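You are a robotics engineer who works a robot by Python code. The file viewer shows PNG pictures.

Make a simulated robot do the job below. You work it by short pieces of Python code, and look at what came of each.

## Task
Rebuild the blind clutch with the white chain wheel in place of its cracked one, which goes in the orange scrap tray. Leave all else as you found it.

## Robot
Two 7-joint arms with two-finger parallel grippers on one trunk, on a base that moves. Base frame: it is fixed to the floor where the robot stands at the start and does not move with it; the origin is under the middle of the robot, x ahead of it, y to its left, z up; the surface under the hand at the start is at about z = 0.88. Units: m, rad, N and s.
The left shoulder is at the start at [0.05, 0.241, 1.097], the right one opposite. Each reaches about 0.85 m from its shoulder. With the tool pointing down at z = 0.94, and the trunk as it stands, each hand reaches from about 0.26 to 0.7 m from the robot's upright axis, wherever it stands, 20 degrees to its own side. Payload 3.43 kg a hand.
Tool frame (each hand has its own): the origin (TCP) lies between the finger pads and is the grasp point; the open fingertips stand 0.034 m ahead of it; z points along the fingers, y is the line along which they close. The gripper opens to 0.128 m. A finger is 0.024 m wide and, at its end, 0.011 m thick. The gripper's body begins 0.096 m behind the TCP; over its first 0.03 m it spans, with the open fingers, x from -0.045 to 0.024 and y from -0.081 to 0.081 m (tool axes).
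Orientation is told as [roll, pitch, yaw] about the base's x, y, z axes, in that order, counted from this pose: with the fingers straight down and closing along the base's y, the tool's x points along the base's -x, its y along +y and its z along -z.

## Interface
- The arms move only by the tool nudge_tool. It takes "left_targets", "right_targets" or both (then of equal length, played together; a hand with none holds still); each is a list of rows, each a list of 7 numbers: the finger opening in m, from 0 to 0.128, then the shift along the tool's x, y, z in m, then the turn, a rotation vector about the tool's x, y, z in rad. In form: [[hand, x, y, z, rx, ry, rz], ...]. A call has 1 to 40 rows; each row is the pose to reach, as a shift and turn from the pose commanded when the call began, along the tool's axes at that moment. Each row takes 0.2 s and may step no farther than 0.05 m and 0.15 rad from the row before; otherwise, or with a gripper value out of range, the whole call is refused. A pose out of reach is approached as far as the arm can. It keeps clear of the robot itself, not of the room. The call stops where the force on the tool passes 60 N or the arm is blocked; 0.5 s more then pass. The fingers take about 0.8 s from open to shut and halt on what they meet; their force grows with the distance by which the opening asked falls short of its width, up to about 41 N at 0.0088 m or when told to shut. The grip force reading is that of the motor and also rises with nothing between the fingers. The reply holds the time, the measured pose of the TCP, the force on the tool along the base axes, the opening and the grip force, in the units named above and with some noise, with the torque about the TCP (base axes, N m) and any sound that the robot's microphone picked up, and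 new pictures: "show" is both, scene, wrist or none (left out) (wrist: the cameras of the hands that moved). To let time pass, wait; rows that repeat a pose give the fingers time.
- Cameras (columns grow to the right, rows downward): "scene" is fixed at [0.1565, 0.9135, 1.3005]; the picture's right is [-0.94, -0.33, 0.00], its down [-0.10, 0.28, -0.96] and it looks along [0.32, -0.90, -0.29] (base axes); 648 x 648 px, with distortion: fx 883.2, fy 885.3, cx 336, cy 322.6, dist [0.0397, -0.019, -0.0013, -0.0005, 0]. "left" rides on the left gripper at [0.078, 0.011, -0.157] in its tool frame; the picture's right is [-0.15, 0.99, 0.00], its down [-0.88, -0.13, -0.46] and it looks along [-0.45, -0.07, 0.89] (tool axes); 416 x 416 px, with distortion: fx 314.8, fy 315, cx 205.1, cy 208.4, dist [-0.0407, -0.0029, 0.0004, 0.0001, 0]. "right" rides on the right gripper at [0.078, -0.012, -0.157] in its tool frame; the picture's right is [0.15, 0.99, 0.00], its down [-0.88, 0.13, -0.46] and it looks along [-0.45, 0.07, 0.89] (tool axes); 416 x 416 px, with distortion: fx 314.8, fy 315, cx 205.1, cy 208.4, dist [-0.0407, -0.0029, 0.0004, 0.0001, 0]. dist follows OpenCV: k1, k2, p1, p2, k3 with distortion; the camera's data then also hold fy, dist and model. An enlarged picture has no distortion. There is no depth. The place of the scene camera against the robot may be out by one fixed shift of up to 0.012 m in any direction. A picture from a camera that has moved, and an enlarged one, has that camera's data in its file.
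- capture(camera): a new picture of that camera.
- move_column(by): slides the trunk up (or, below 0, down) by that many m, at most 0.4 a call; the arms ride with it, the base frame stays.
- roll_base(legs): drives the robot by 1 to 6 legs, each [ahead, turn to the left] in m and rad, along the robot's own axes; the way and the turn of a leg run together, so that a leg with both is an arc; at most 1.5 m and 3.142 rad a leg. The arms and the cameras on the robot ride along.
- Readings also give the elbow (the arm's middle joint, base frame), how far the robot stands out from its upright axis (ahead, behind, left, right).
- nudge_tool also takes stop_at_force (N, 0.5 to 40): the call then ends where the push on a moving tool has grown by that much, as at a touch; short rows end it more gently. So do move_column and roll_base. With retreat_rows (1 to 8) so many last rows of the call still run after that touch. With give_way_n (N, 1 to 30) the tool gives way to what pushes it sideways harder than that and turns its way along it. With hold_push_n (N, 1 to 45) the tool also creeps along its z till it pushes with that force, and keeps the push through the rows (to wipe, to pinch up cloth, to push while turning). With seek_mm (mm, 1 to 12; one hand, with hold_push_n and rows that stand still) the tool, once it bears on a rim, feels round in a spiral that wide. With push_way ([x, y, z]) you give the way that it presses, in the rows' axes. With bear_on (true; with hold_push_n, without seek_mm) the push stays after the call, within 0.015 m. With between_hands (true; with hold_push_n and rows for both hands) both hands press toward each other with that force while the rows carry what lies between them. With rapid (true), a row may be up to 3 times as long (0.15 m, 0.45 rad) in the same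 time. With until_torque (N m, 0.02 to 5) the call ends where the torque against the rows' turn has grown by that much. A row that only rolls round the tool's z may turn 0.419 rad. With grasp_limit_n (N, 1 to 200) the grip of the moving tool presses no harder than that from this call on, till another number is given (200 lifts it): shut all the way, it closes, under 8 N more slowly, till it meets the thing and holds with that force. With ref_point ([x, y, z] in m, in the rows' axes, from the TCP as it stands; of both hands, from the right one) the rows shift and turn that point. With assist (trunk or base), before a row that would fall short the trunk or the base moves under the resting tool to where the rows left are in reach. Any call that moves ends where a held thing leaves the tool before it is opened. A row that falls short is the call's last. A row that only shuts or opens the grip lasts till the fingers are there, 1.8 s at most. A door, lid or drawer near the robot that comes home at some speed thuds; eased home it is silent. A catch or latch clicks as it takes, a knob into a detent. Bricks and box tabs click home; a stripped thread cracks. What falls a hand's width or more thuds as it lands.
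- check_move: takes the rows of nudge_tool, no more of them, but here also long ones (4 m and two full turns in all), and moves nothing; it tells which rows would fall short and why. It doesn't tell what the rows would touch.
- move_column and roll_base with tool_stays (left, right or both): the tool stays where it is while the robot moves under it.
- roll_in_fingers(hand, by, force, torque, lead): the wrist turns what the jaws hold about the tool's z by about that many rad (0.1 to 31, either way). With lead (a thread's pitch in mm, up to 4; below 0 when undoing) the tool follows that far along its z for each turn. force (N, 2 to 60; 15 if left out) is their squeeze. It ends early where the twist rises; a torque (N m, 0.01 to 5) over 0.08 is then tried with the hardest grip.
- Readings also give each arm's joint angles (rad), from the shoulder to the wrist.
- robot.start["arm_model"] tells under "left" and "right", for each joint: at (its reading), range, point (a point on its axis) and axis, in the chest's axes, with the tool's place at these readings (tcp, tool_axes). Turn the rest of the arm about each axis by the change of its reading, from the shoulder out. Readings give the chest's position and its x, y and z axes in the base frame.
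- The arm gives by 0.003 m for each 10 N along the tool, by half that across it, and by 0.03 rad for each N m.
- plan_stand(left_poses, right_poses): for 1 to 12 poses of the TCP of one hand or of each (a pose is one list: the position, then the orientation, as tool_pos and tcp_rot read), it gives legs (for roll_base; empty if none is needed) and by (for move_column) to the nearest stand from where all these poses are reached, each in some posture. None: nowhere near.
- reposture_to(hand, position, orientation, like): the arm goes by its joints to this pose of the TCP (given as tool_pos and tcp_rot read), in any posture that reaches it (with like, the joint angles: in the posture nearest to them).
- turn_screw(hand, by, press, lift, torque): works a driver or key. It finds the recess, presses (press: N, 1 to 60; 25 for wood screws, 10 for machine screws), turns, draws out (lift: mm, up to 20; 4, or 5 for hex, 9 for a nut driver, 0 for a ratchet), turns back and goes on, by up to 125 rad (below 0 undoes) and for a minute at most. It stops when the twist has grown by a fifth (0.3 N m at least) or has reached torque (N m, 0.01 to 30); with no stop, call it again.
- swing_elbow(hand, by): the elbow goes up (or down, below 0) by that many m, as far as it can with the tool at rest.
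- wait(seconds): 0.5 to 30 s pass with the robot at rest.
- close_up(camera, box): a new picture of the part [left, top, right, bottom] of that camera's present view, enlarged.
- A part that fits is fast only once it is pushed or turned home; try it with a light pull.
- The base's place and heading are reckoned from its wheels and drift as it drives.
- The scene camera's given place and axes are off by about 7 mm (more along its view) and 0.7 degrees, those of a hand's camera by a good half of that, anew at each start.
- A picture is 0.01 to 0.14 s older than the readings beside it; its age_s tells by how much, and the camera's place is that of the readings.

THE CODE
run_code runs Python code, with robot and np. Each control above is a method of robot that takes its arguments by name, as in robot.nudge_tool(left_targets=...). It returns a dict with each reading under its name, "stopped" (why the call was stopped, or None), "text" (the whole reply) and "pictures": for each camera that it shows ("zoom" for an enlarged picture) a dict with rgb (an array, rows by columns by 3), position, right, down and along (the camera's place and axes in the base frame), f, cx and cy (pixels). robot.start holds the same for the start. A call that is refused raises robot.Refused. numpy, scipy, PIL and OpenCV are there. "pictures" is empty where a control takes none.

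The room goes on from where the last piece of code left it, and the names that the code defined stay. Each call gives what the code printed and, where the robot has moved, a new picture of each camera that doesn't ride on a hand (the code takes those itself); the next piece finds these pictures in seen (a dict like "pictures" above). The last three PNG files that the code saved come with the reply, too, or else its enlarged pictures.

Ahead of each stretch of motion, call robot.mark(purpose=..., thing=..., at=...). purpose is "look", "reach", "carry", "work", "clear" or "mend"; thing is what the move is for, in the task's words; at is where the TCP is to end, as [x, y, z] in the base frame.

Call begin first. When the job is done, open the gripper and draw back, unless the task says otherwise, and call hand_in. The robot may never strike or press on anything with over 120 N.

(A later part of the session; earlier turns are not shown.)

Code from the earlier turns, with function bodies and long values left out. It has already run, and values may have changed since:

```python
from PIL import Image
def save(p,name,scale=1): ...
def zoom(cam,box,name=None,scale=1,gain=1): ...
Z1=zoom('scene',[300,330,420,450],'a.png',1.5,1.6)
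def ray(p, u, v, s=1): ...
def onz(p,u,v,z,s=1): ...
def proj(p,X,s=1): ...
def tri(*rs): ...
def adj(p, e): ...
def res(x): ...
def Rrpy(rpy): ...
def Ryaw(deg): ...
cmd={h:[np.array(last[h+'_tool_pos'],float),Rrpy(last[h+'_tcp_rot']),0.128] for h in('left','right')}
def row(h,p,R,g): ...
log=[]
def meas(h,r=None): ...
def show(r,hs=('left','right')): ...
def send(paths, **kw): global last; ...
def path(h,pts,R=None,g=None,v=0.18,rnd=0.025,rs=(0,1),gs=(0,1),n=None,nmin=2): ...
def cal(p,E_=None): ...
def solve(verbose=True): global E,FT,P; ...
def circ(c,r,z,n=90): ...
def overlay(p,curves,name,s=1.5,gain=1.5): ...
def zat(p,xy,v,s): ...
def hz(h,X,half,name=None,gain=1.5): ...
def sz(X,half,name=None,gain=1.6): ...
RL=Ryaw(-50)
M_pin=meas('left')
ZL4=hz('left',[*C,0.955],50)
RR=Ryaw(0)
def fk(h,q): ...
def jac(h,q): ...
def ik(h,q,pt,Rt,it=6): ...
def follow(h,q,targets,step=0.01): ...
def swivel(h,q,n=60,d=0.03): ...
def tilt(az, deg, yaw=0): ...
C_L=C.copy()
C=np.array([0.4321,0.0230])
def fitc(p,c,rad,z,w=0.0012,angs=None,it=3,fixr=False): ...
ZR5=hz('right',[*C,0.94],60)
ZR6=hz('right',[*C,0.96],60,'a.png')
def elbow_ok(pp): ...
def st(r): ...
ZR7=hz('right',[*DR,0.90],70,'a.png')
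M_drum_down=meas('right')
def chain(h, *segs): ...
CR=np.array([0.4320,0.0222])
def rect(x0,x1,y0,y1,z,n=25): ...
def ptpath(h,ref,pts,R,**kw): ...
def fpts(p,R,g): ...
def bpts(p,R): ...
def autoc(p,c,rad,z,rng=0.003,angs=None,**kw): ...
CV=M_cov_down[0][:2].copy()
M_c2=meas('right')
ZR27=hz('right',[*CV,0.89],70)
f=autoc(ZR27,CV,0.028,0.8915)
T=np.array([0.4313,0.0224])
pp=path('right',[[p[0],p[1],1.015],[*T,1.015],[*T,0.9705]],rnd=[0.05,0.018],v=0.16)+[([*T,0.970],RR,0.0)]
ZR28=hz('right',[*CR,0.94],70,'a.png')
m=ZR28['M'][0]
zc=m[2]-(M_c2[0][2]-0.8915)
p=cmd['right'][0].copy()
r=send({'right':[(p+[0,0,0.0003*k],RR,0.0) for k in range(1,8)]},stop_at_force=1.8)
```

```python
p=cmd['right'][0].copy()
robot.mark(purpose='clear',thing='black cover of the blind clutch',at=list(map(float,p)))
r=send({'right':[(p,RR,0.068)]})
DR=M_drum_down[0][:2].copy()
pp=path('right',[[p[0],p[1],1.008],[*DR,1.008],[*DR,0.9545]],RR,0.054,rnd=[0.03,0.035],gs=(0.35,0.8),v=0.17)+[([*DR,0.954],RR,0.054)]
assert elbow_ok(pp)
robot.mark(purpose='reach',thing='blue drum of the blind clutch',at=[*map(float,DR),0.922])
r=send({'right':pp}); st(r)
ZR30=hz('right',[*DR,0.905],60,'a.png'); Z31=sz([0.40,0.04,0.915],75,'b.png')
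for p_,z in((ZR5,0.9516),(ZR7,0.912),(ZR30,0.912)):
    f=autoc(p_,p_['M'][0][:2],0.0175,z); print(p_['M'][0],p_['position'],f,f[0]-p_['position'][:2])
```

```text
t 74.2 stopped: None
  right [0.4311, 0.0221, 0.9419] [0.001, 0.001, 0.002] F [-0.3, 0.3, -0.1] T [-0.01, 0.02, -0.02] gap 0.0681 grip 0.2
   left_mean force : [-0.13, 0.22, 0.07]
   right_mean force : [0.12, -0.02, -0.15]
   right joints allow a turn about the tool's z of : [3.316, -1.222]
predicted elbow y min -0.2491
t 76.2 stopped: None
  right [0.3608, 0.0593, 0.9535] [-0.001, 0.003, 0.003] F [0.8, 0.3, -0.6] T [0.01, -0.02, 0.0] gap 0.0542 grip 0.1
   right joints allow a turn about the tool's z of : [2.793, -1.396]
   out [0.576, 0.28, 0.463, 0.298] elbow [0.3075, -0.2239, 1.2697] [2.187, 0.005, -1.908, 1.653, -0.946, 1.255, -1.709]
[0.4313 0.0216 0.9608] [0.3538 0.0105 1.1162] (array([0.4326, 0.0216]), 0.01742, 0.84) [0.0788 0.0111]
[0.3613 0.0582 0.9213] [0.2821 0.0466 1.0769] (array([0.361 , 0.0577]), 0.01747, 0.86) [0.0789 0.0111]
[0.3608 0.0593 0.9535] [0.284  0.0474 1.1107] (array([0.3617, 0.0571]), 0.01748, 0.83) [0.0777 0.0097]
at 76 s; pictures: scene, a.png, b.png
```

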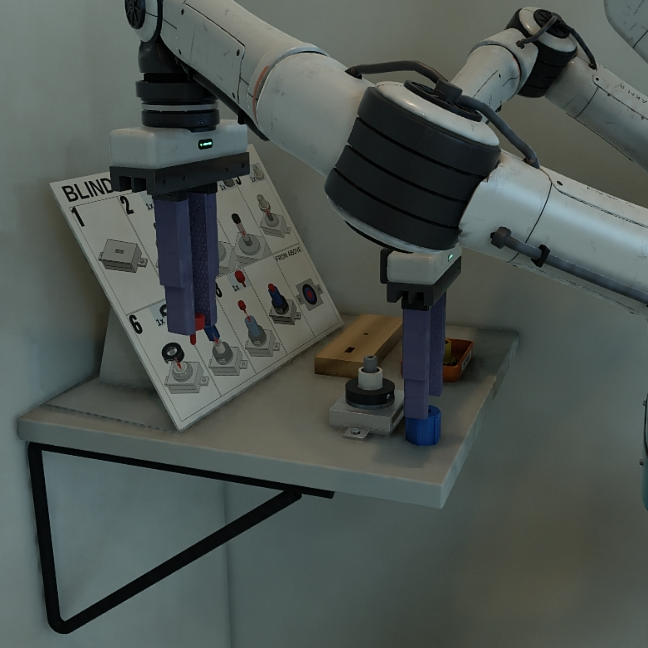

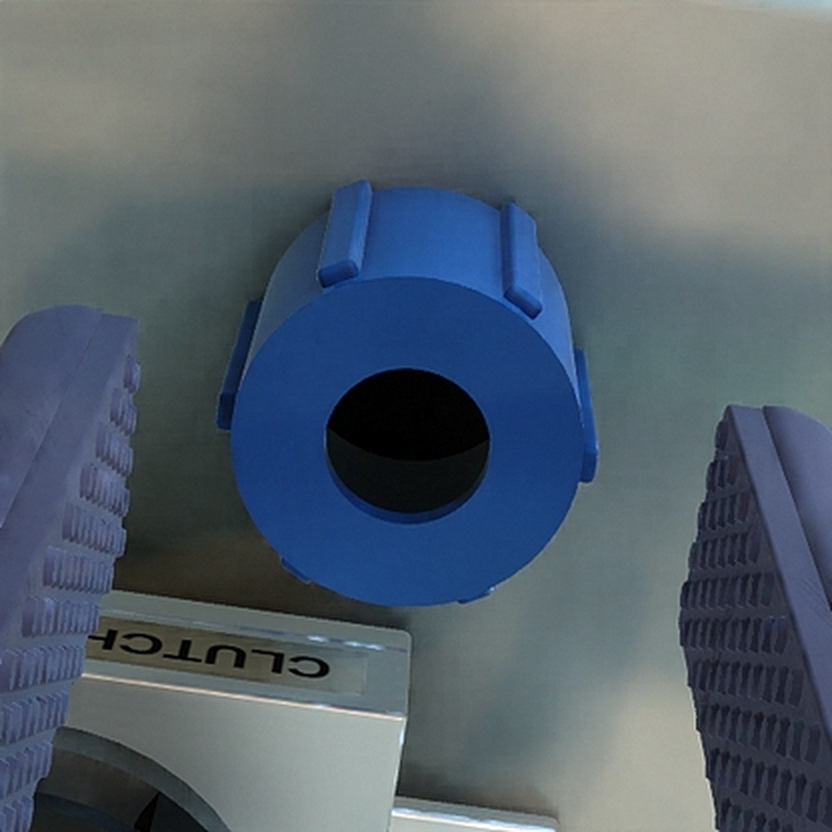

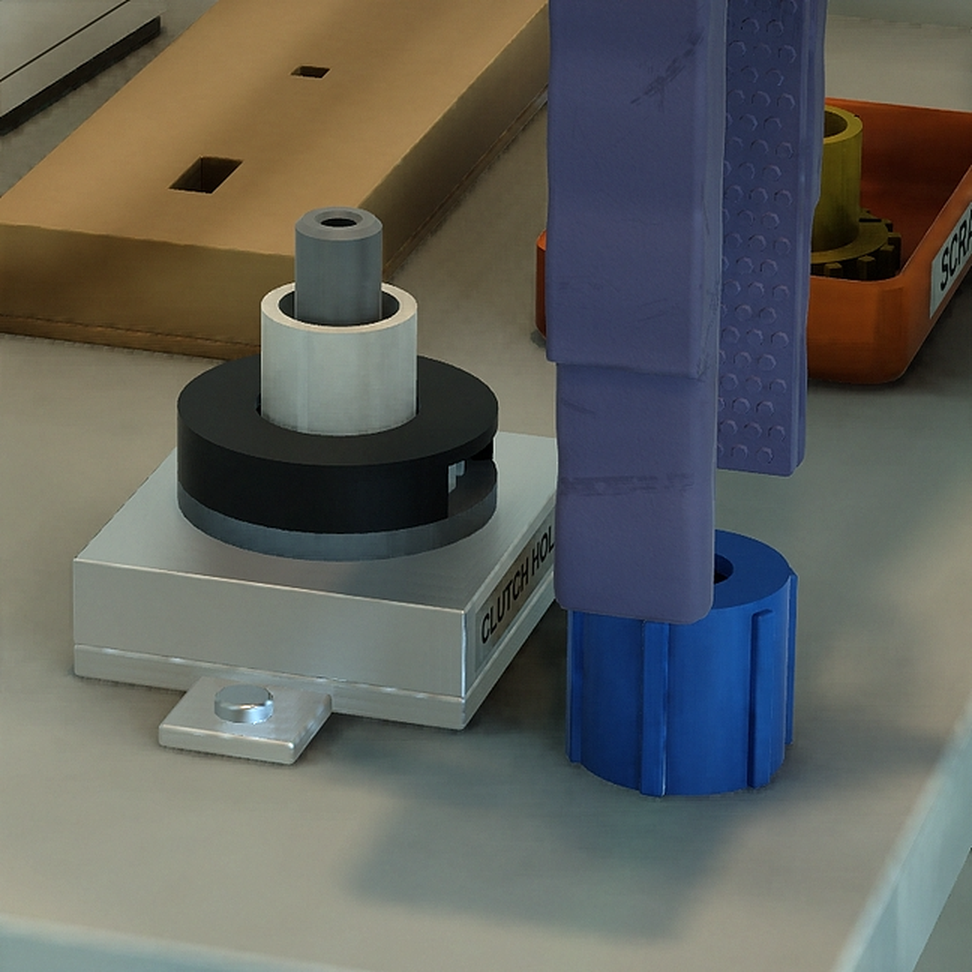

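```python
p=cmd['right'][0]+[0,-0.0013,-0.032]
r=send({'right':path('right',[p],g=0.047,v=0.07)+[(p,RR,0.0)]},grasp_limit_n=25)
assert 0.035<r['right_finger_gap']<0.040
M_d2=meas('right'); ZR31=hz('right',[*DR,0.90],60)
f=autoc(ZR31,DR,0.0175,0.912); print(f,f[0]-ZR31['position'][:2])
cmd['right'][0]=(M_d2[0]+p)/2; p=cmd['right'][0].copy()
T=np.array([0.4316,0.0222])
pp=path('right',[[p[0],p[1],1.022],[*T,1.022],[*T,0.985]],rnd=[0.03,0.018],v=0.16)+[([*T,0.9845],RR,0.0)]
assert elbow_ok(pp)
robot.mark(purpose='carry',thing='blue drum of the blind clutch',at=[*map(float,T),0.961])
r=send({'right':pp}); st(r)
ZR32=hz('right',[*CR,0.945],66,'a.png'); Z32=sz([*C,0.945],54,'b.png')
CA=list(range(95,265,2))
for p_,dz in((ZR5,-0.0092),(ZR6,-0.0092),(ZR32,0.912-M_d2[0][2])):
    m=p_['M'][0]; a=autoc(p_,m[:2],0.0175,m[2]+dz); b=autoc(p_,CR,0.028,0.9193,angs=CA); print(m,a,b,b[0]-a[0])
```

```text
t 78.2 stopped: None
  right [0.3618, 0.0581, 0.9217] [-0.002, 0.001, 0.001] F [-0.2, -0.4, -0.4] T [0.04, -0.01, 0.01] gap 0.0372 grip 22.5
   right joints allow a turn about the tool's z of : [2.443, -1.396]
(array([0.3621, 0.057 ]), 0.01741, 0.82) [0.0773 0.011 ]
predicted elbow y min -0.2495
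t 80.6 stopped: None
  right [0.4311, 0.0227, 0.9844] [-0.002, 0.001, 0.001] F [-0.1, -1.0, -1.1] T [-0.01, -0.02, 0.0] gap 0.0372 grip 22.9
   right joints allow a turn about the tool's z of : [5.411, -1.222]
   out [0.576, 0.28, 0.463, 0.312] elbow [0.3147, -0.2495, 1.2663] [2.161, 0.086, -1.93, 1.468, -0.944, 1.381, -1.932]
[0.4313 0.0216 0.9608] (array([0.4326, 0.0216]), 0.01742, 0.84) (array([0.4324, 0.022 ]), 0.02784, 0.81) [-0.0002  0.0004]
[0.4306 0.0226 0.9821] (array([0.4321, 0.0221]), 0.01749, 0.83) (array([0.4318, 0.022 ]), 0.02788, 0.93) [-0.0003 -0.0001]
[0.4311 0.0227 0.9844] (array([0.432 , 0.0214]), 0.01749, 0.83) (array([0.4322, 0.0219]), 0.02785, 0.85) [0.0002 0.0006]
at 81 s; pictures: scene, a.png, b.png
```

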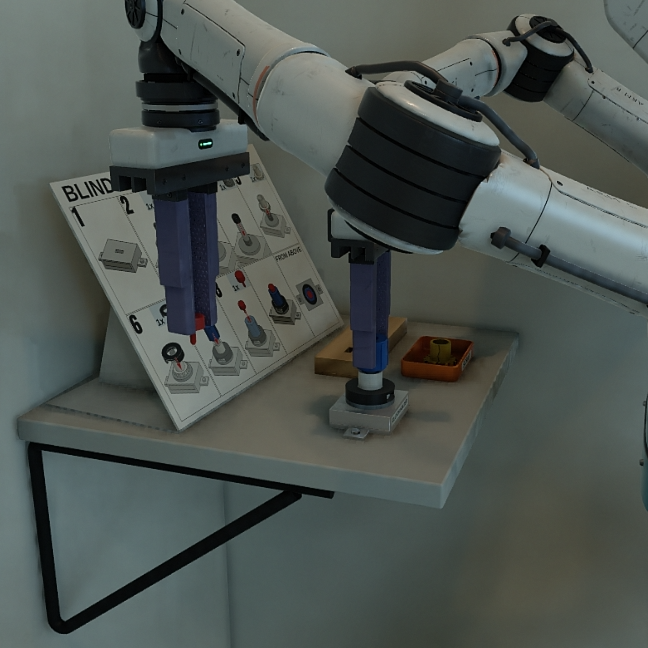

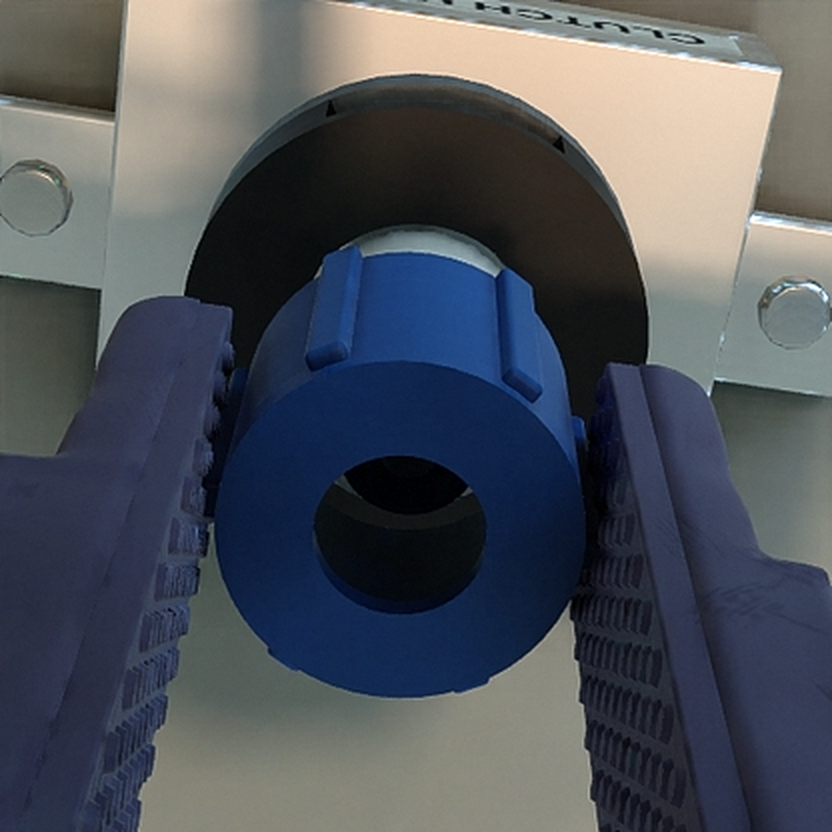

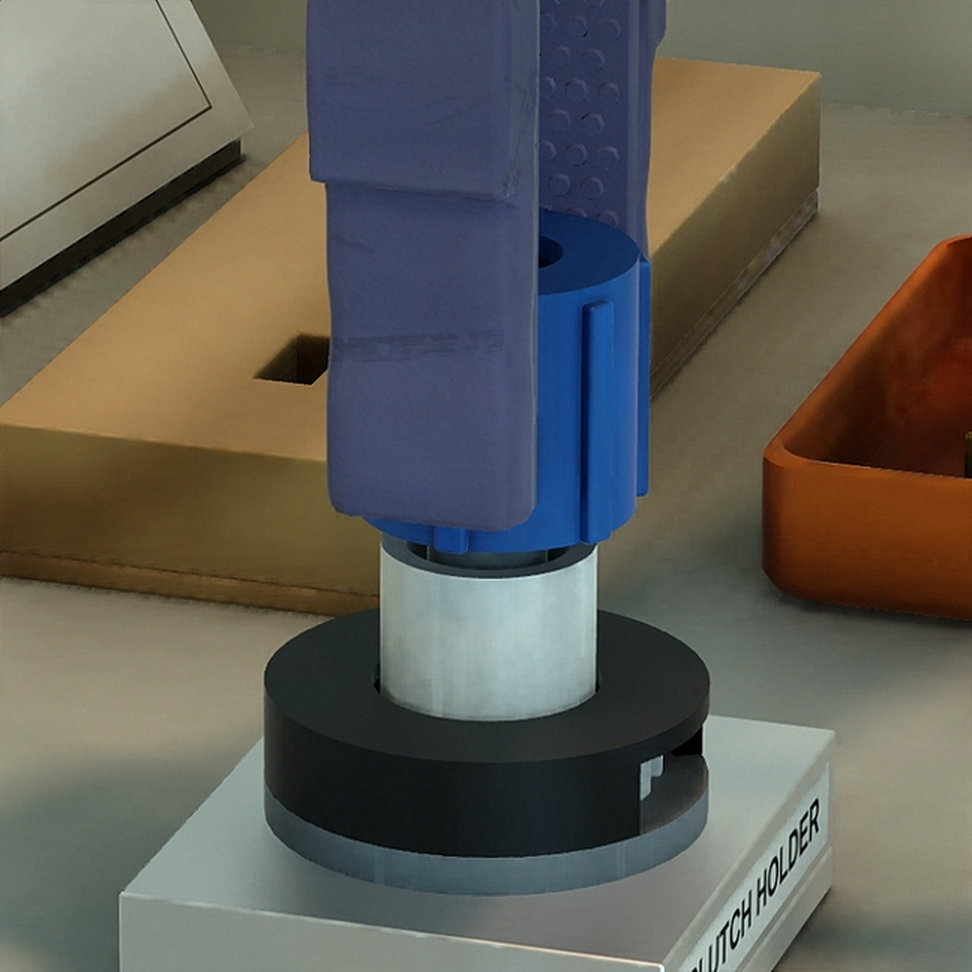

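```python
p=cmd['right'][0]+[0.0009,0.0004,0]
r=send({'right':[(p-[0,0,d],RR,0.0) for d in(0.0005,0.002,0.004,0.006,0.009,0.012,0.015,0.018,0.020,0.0215,0.023,0.0245,0.026,0.0275,0.029)]},stop_at_force=6); st(r)
ZR33=hz('right',[*CR,0.94],60,'a.png'); Z33=sz([*C,0.945],54,'b.png')
```

```text
t 84.2 stopped: stopped in row 15 (right hand): the force on the tool changed by as much as was asked; the commanded pose now lies on the row's line, as far along as the tool got
  right [0.4325, 0.0217, 0.9602] [-0.002, 0.001, 0.001] F [0.6, -0.1, 0.8] T [0.02, -0.02, -0.01] gap 0.0372 grip 23.0
   right joints allow a turn about the tool's z of : [5.411, -1.222]
   stopped in row 15 (right hand) : the force on the tool changed by as much as was asked; the commanded pose now lies on the row's line, as far along as the tool got
   out [0.576, 0.28, 0.463, 0.311] elbow [0.3162, -0.2492, 1.257] [2.124, 0.084, -1.95, 1.492, -0.979, 1.339, -1.915]
at 84 s; pictures: scene, a.png, b.png
```

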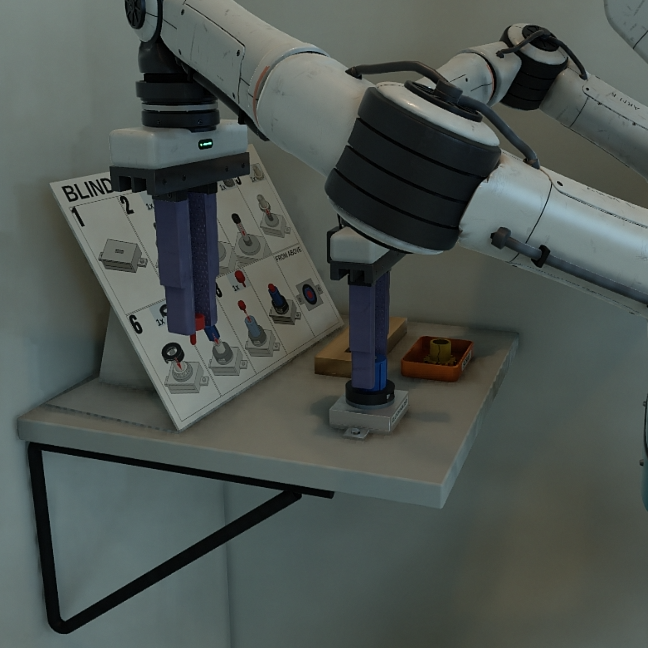

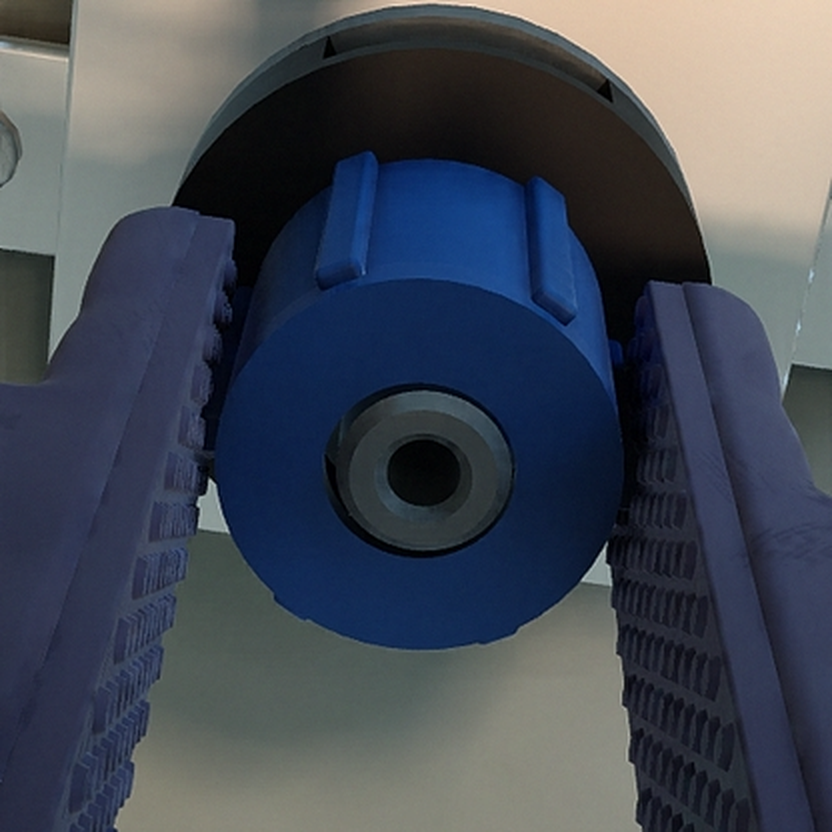

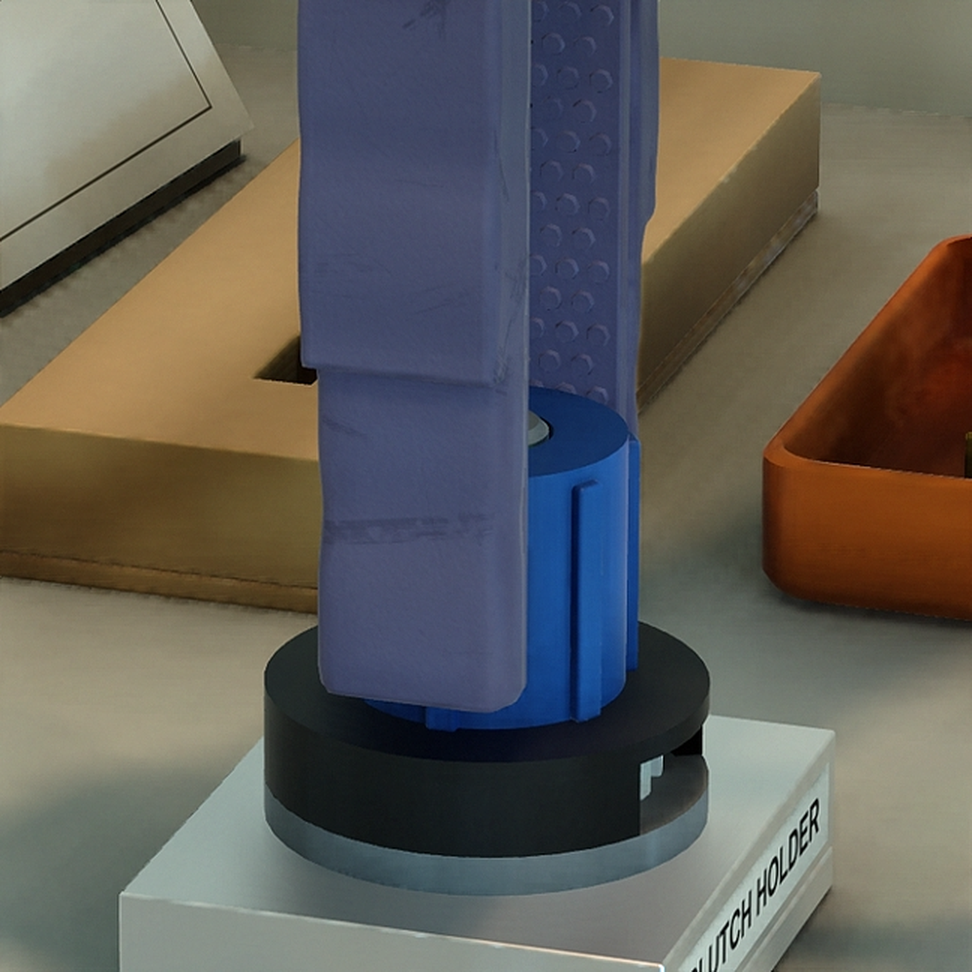

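```python
p=cmd['right'][0].copy(); RP=[0.595,-0.099,1.06]
pp=chain('right',[(p,RR,0.052)],lambda:path('right',[[p[0],p[1],1.04],RP],RR,0.052,rnd=0.04,v=0.18))
assert elbow_ok(pp)
ck=robot.check_move(right_targets=[row('right',*w) for w in pp])['text']; assert ck.startswith('every'),ck
robot.mark(purpose='clear',thing='blue drum of the blind clutch',at=RP)
r=send({'right':pp}); st(r); assert not r['stopped']
cmd['left'][0]=meas('left')[0]; T=M_pin[0][:2]
pl=path('left',[[*T,1.055],[*T,1.008]],RL,rs=(0.15,0.85),rnd=0.035)+[([*T,1.0075],RL,0.0)]
ck=robot.check_move(left_targets=[row('left',*w) for w in pl])['text']; assert ck.startswith('every'),ck
robot.mark(purpose='carry',thing='red pin of the blind clutch',at=[*map(float,T),0.9875])
r=send({'left':pl})
ZL6=hz('left',[*C_L,0.965],50,'a.png'); Z34=sz([*C,0.955],54,'b.png')
for p_ in(ZL4,ZL6):
    m=p_['M'][0]; a=autoc(p_,m[:2],0.0108,m[2]-0.9875+0.9630,angs=list(range(-130,30,3))); b=autoc(p_,C_L,0.0175,0.9516,angs=list(range(80,180,2))+list(range(-90,-10,2)),fixr=True); print(m,p_['position'],a,b,b[0]-a[0])
```

```text
predicted elbow y min -0.2613
t 87.7 stopped: None
  right [0.5938, -0.098, 1.0607] [-0.002, 0.001, 0.003] F [-0.5, 0.3, -0.2] T [0.01, 0.0, 0.02] gap 0.0524 grip 0.1
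   right joints allow a turn about the tool's z of : [5.76, -0.349]
   out [0.641, 0.28, 0.463, 0.299] elbow [0.3292, -0.2292, 1.2266] [2.021, 0.014, -1.944, 0.562, -1.031, 1.77, -2.628]
t 90.5 stopped: None
  left [0.4334, 0.0228, 1.0081] [-0.004, -0.004, -0.867] F [-1.4, -0.5, -0.1] T [0.0, -0.01, 0.02] gap 0.0205 grip 40.6
   left joints allow a turn about the tool's z of : [0.349, -6.283]
[0.4318 0.0233 0.9875] [0.3902 0.0893 1.1446] (array([0.4323, 0.021 ]), 0.01055, 0.8) (array([0.4319, 0.0212]), 0.0175, 0.84) [-0.0003  0.0002]
[0.4334 0.0228 1.0081] [0.3921 0.091  1.1638] (array([0.4337, 0.0234]), 0.01078, 0.91) (array([0.4326, 0.0226]), 0.0175, 0.67) [-0.0011 -0.0008]
at 91 s; pictures: scene, a.png, b.png
```

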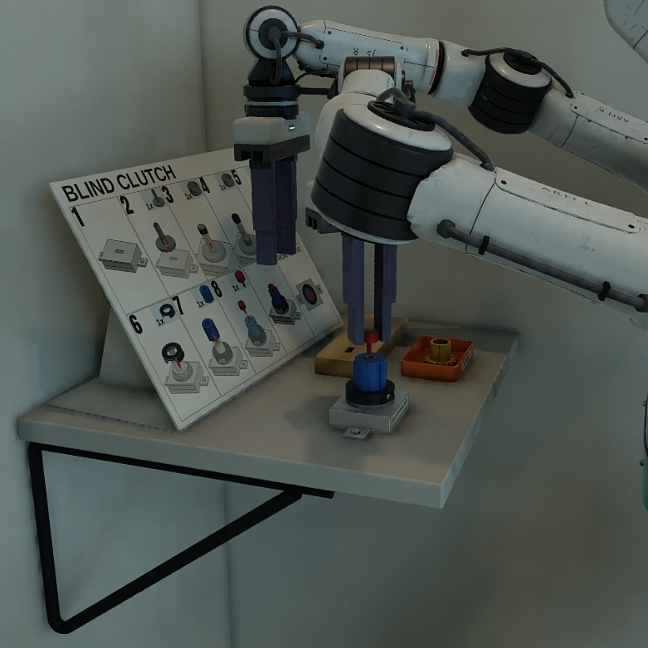

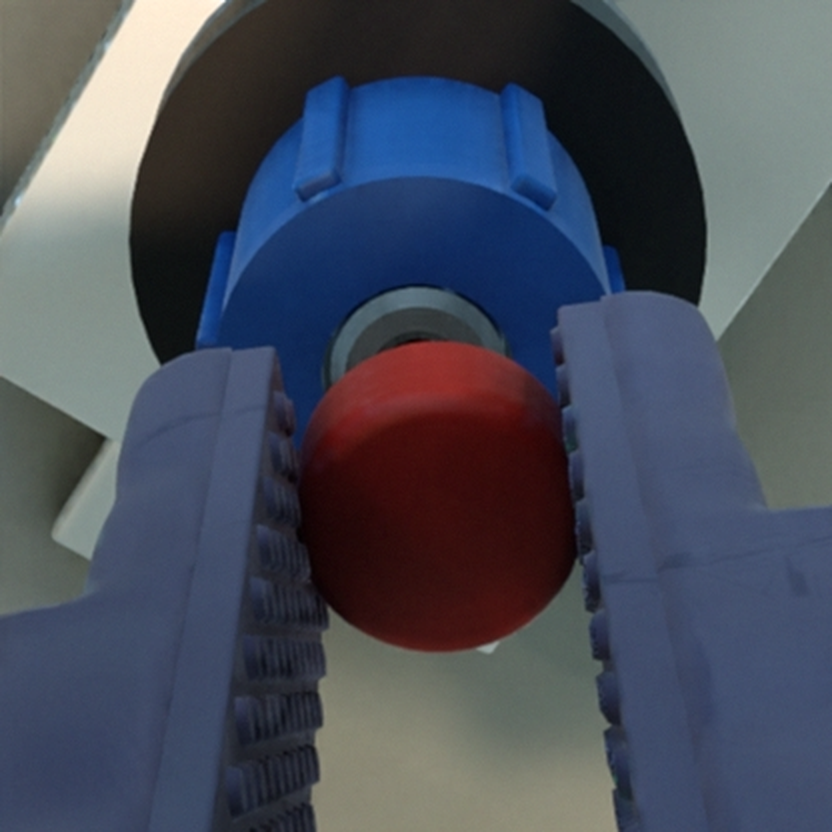

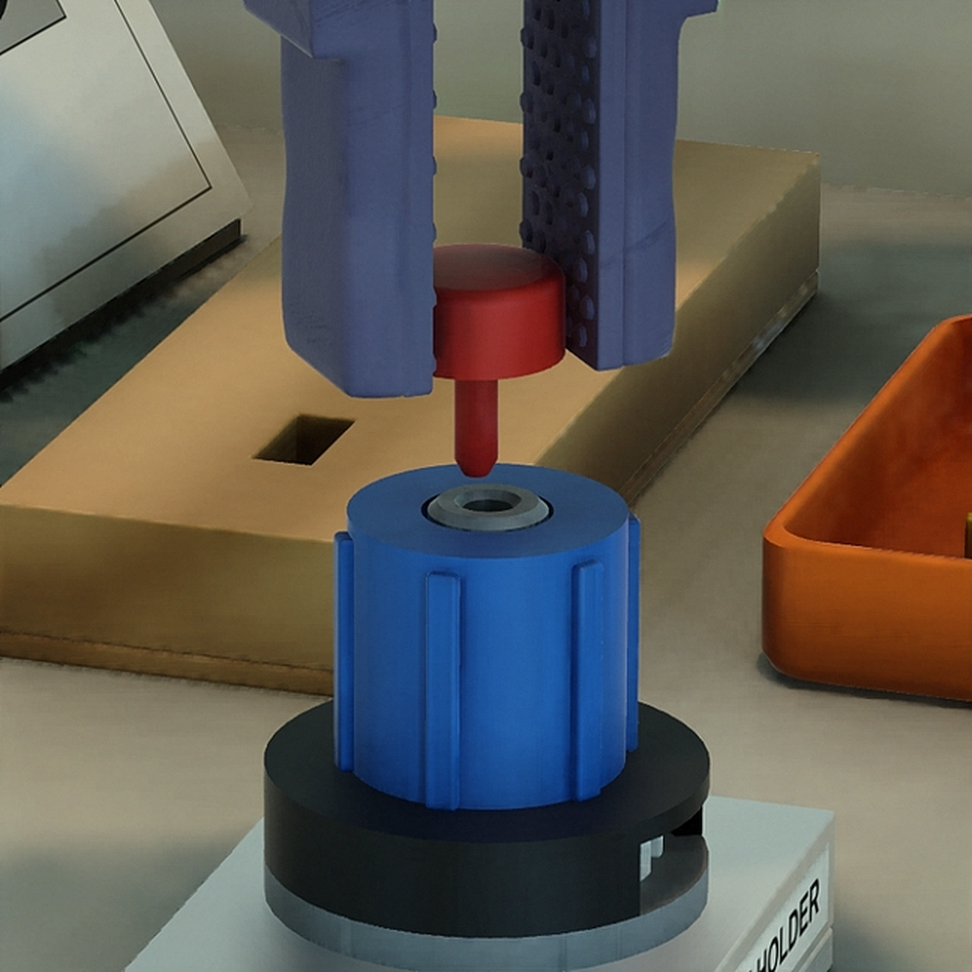

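```python
p=cmd['left'][0]+[-0.0016,0.0003,0]
robot.mark(purpose='work',thing='red pin of the blind clutch',at=[*map(float,T),0.9875])
r=send({'left':[(p-[0,0,d],RL,0.0) for d in(0.001,0.003,0.005,0.007,0.009,0.0115,0.014,0.0165,0.0185,0.020,0.0215,0.023,0.0245,0.026,0.0275)]},stop_at_force=14)
ZL7=hz('left',[*C_L,0.955],50,'a.png'); Z35=sz([*C_L,0.945],54,'b.png')
```

```text
t 94.3 stopped: stopped in row 15 (left hand): the force on the tool changed by as much as was asked; the commanded pose now lies on the row's line, as far along as the tool got
  left [0.431, 0.0234, 0.9874] [-0.001, -0.009, -0.875] F [-1.7, -0.8, -0.5] T [-0.03, 0.06, 0.01] gap 0.0205 grip 41.5
   left joints allow a turn about the tool's z of : [0.349, -6.283]
   heard : snap
   stopped in row 15 (left hand) : the force on the tool changed by as much as was asked; the commanded pose now lies on the row's line, as far along as the tool got
at 94 s; pictures: scene, a.png, b.png
```

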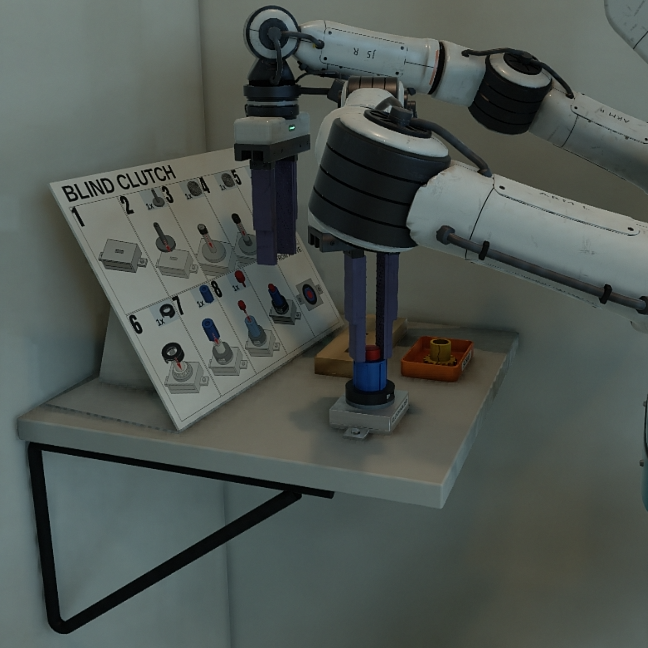

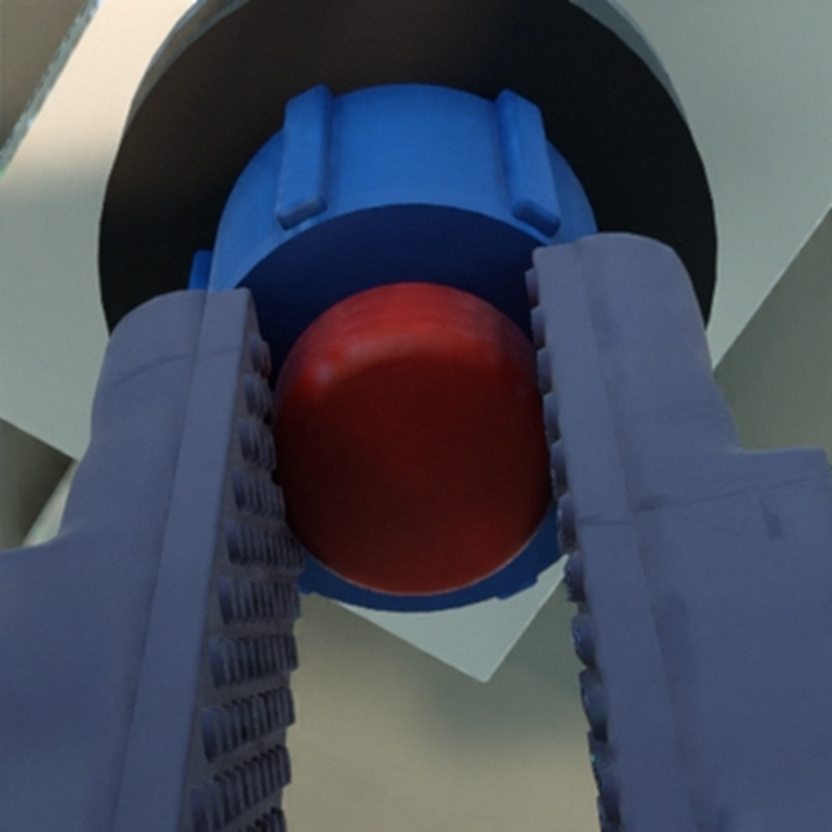

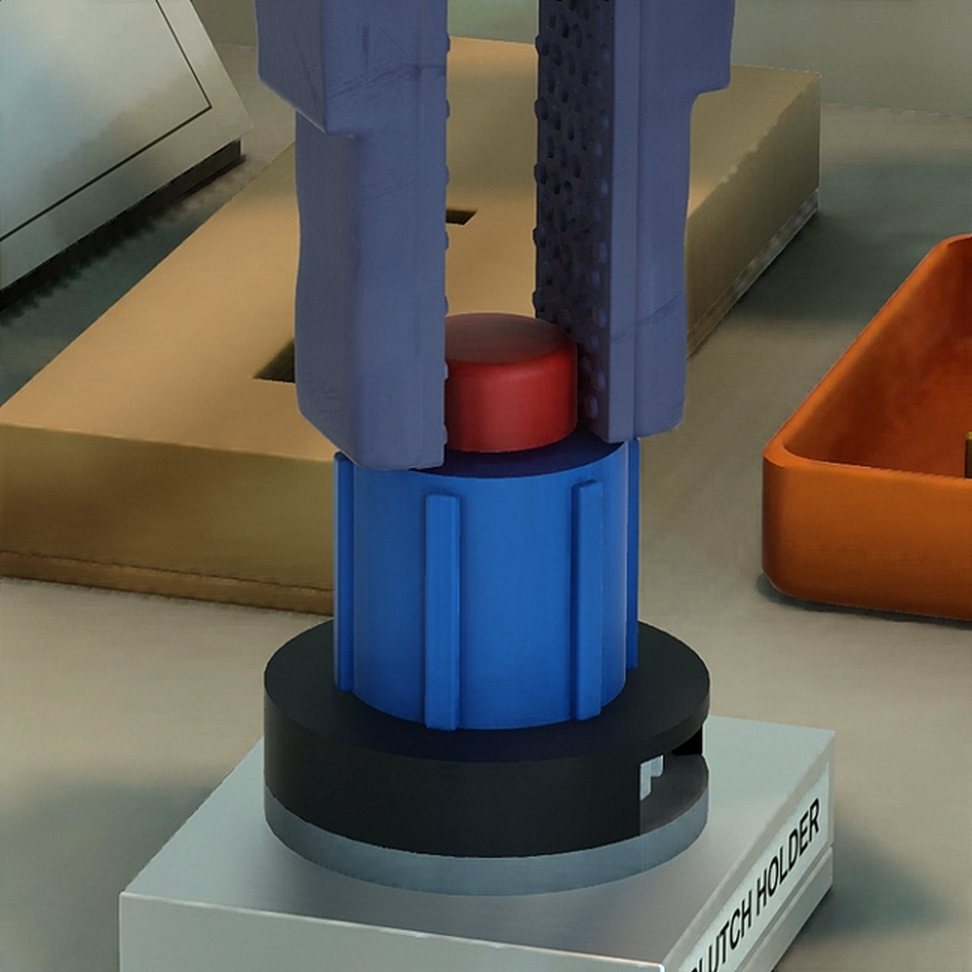

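```python
p=cmd['left'][0].copy()
robot.mark(purpose='work',thing='red pin of the blind clutch',at=list(map(float,p)))
r=send({'left':[(p+[0,0,0.0003*k],RL,0.0) for k in range(1,8)]},stop_at_force=1.6)
Z36=sz([*C_L,0.945],54,'b.png')
```

```text
t 95.1 stopped: stopped in row 2 (left hand): the force on the tool changed by as much as was asked; the commanded pose now lies on the row's line, as far along as the tool got
  left [0.4309, 0.0234, 0.9874] [0.001, -0.011, -0.875] F [0.8, -0.8, -0.2] T [-0.04, 0.03, -0.01] gap 0.0205 grip 41.1
   left joints allow a turn about the tool's z of : [0.349, -6.283]
   stopped in row 2 (left hand) : the force on the tool changed by as much as was asked; the commanded pose now lies on the row's line, as far along as the tool got
at 95 s; pictures: scene, b.png
```

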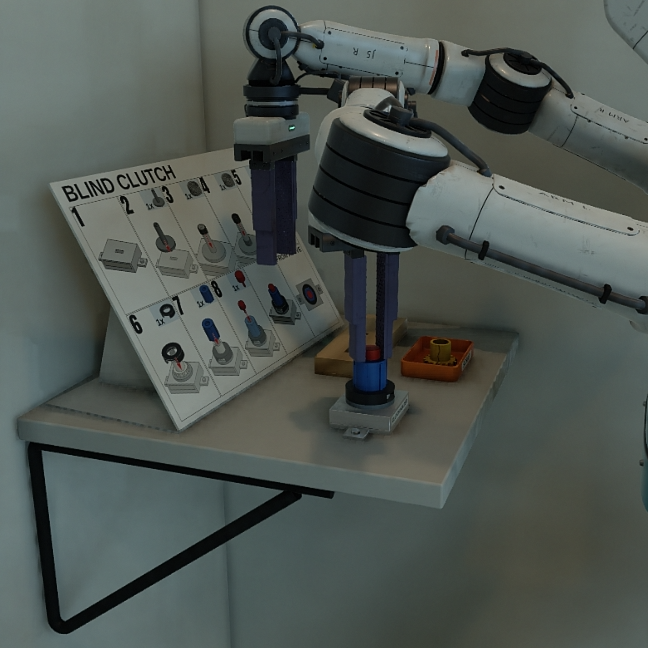

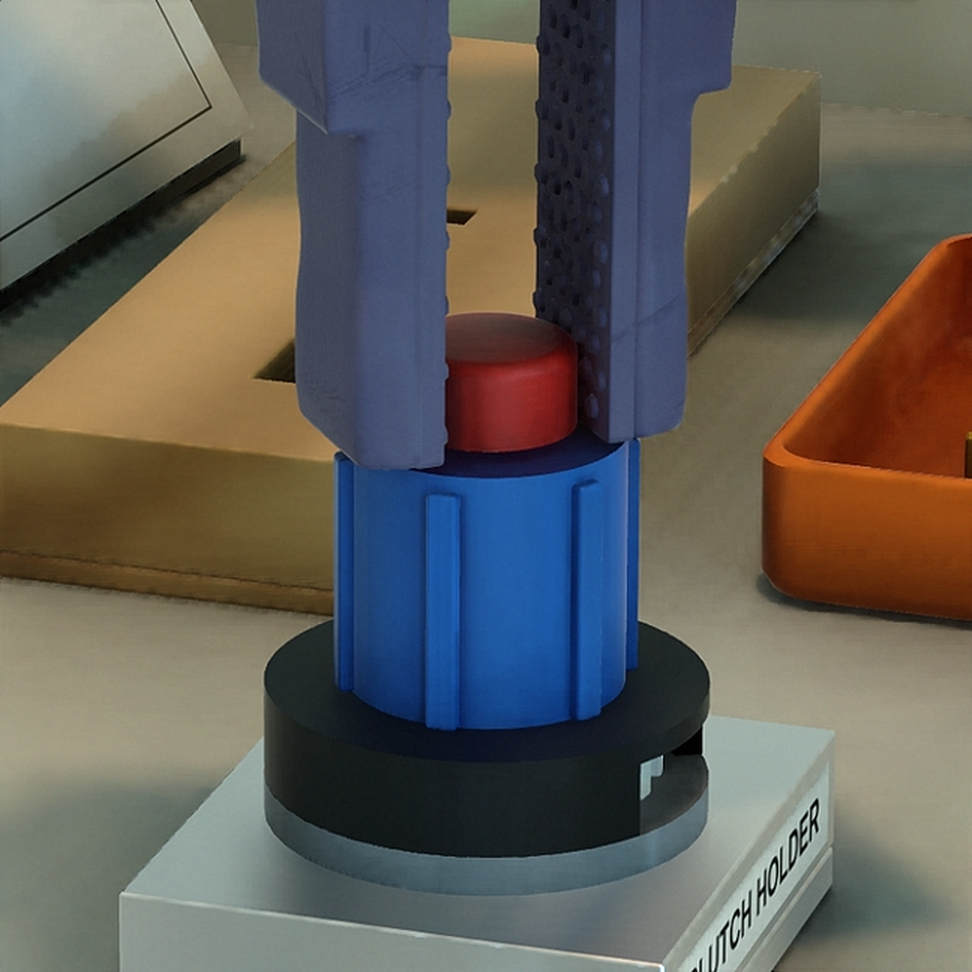

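```python
p=cmd['left'][0].copy(); LP=[0.38,0.16,1.085]
pl=chain('left',[(p,RL,0.042)],lambda:path('left',[[p[0],p[1],1.05],LP],Ryaw(-15),0.1,rs=(0.25,0.95),gs=(0,0.6),rnd=0.035))
ck=robot.check_move(left_targets=[row('left',*w) for w in pl])['text']; assert ck.startswith('every'),ck
robot.mark(purpose='clear',thing='red pin of the blind clutch',at=LP)
r=send({'left':pl})
ZE=zoom('scene',[300,330,420,450]); ZE2=zoom('scene',[280,260,490,470],'b.png',1.5,1.6)
both=np.hstack([np.asarray(Z1['rgb']),np.asarray(ZE['rgb'])]).astype(float)*1.6
Image.fromarray(np.clip(both,0,255).astype(np.uint8)).save('a.png')
for z in(Z1,ZE):
    a=np.asarray(z['rgb']).astype(float); red=(a[...,0]>2.2*a[...,1])&(a[...,0]>40); red[:,480:]=False; blue=(a[...,2]>1.8*a[...,0])&(a[...,2]>40)
    print([(np.nonzero(m.sum(1)>8)[0][[0,-1]],np.nonzero(m.sum(0)>8)[0][[0,-1]]) for m in(red,blue)])
print([(x['t'],x['heard']) for x in log if 'heard' in x])
```

```text
t 98.2 stopped: None
  left [0.3778, 0.1616, 1.0843] [-0.001, -0.009, -0.264] F [-0.8, 0.6, 0.7] T [-0.03, 0.01, 0.0] gap 0.0994 grip 0.1
   left joints allow a turn about the tool's z of : [0.873, -5.76]
[(array([ 80, 161]), array([329, 430])), (array([132, 330]), array([289, 470]))]
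[(array([ 81, 162]), array([328, 431])), (array([131, 329]), array([288, 469]))]
[(9.5, 'pop'), (26.3, 'pop'), (72.2, 'snap'), (94.3, 'snap')]
at 98 s; pictures: scene, b.png, a.png
```

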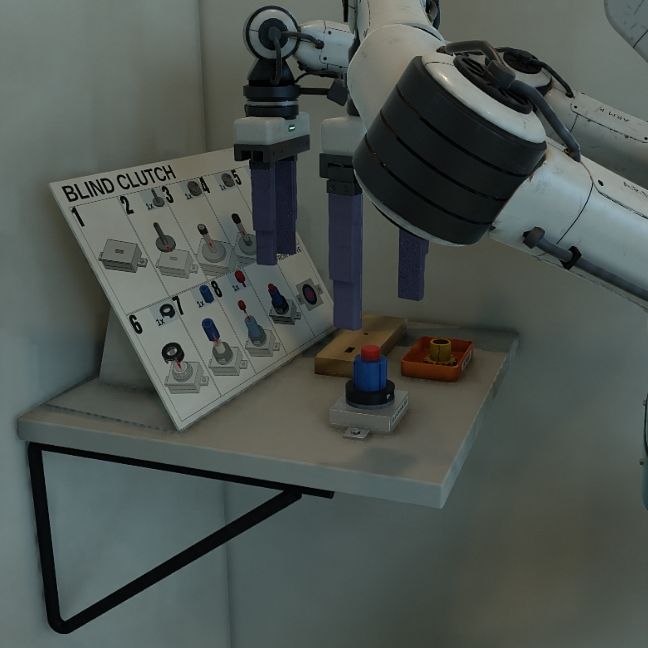

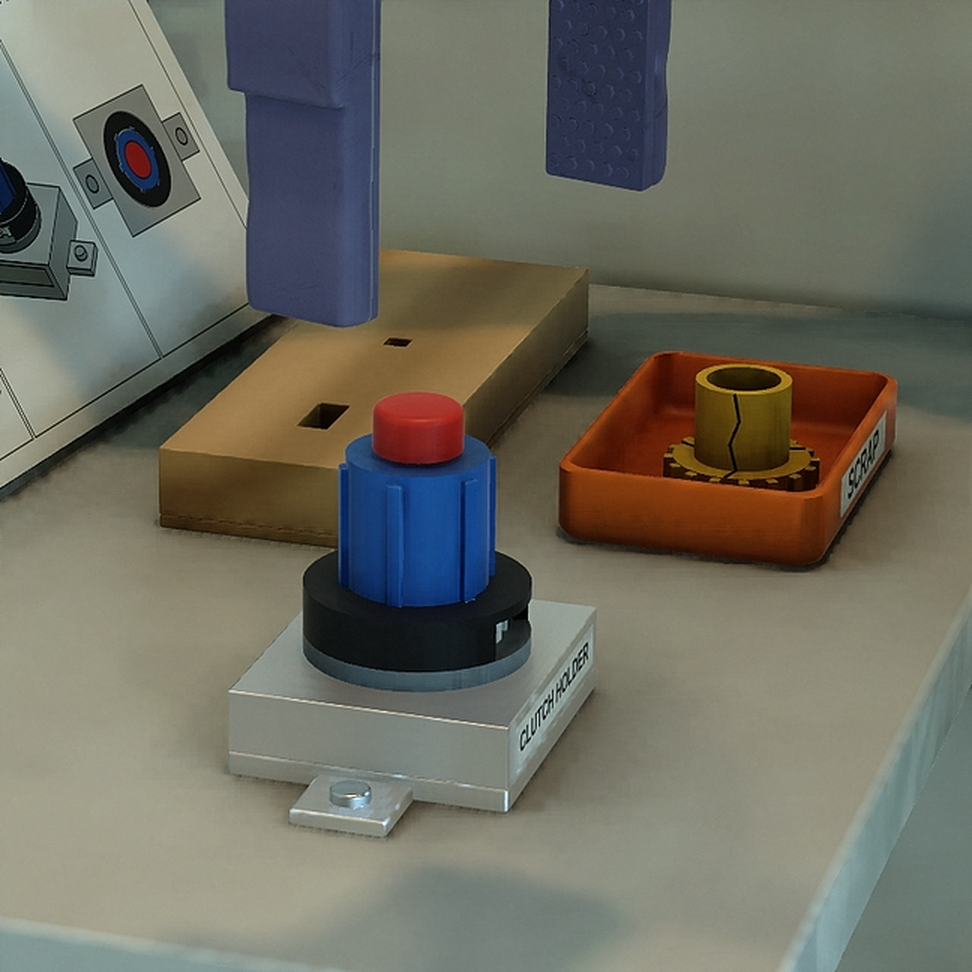

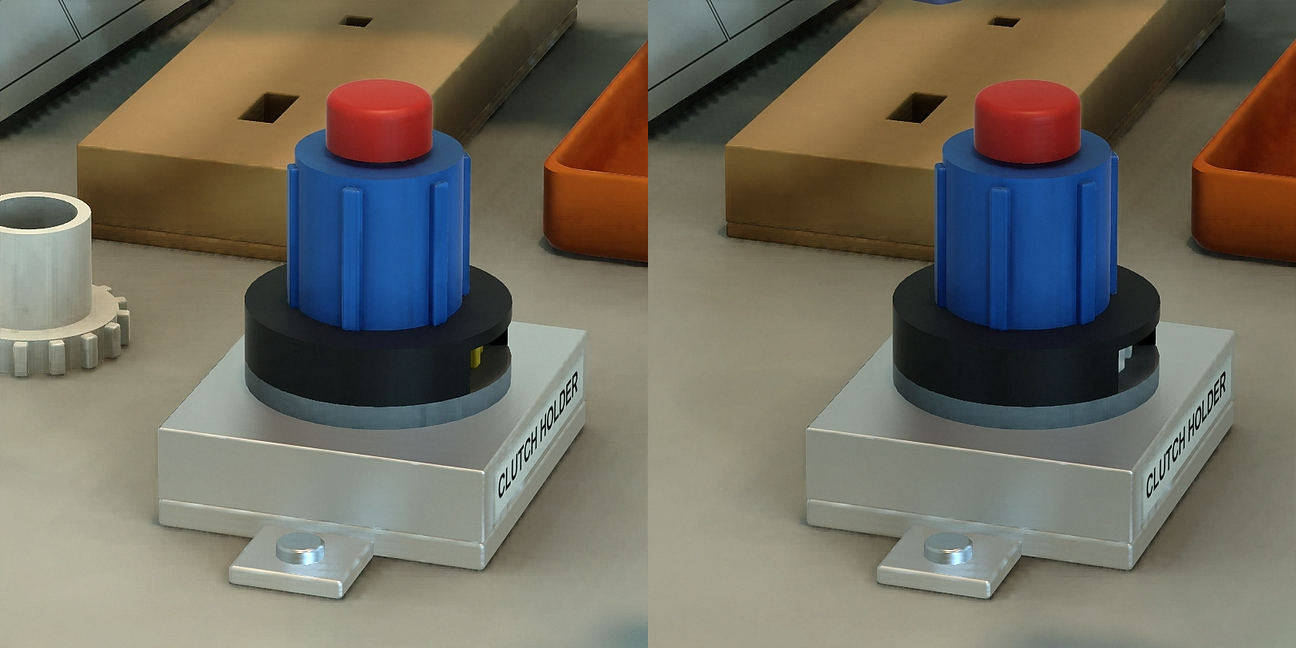

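Request:
hand_in()

```text
Handed in.
```

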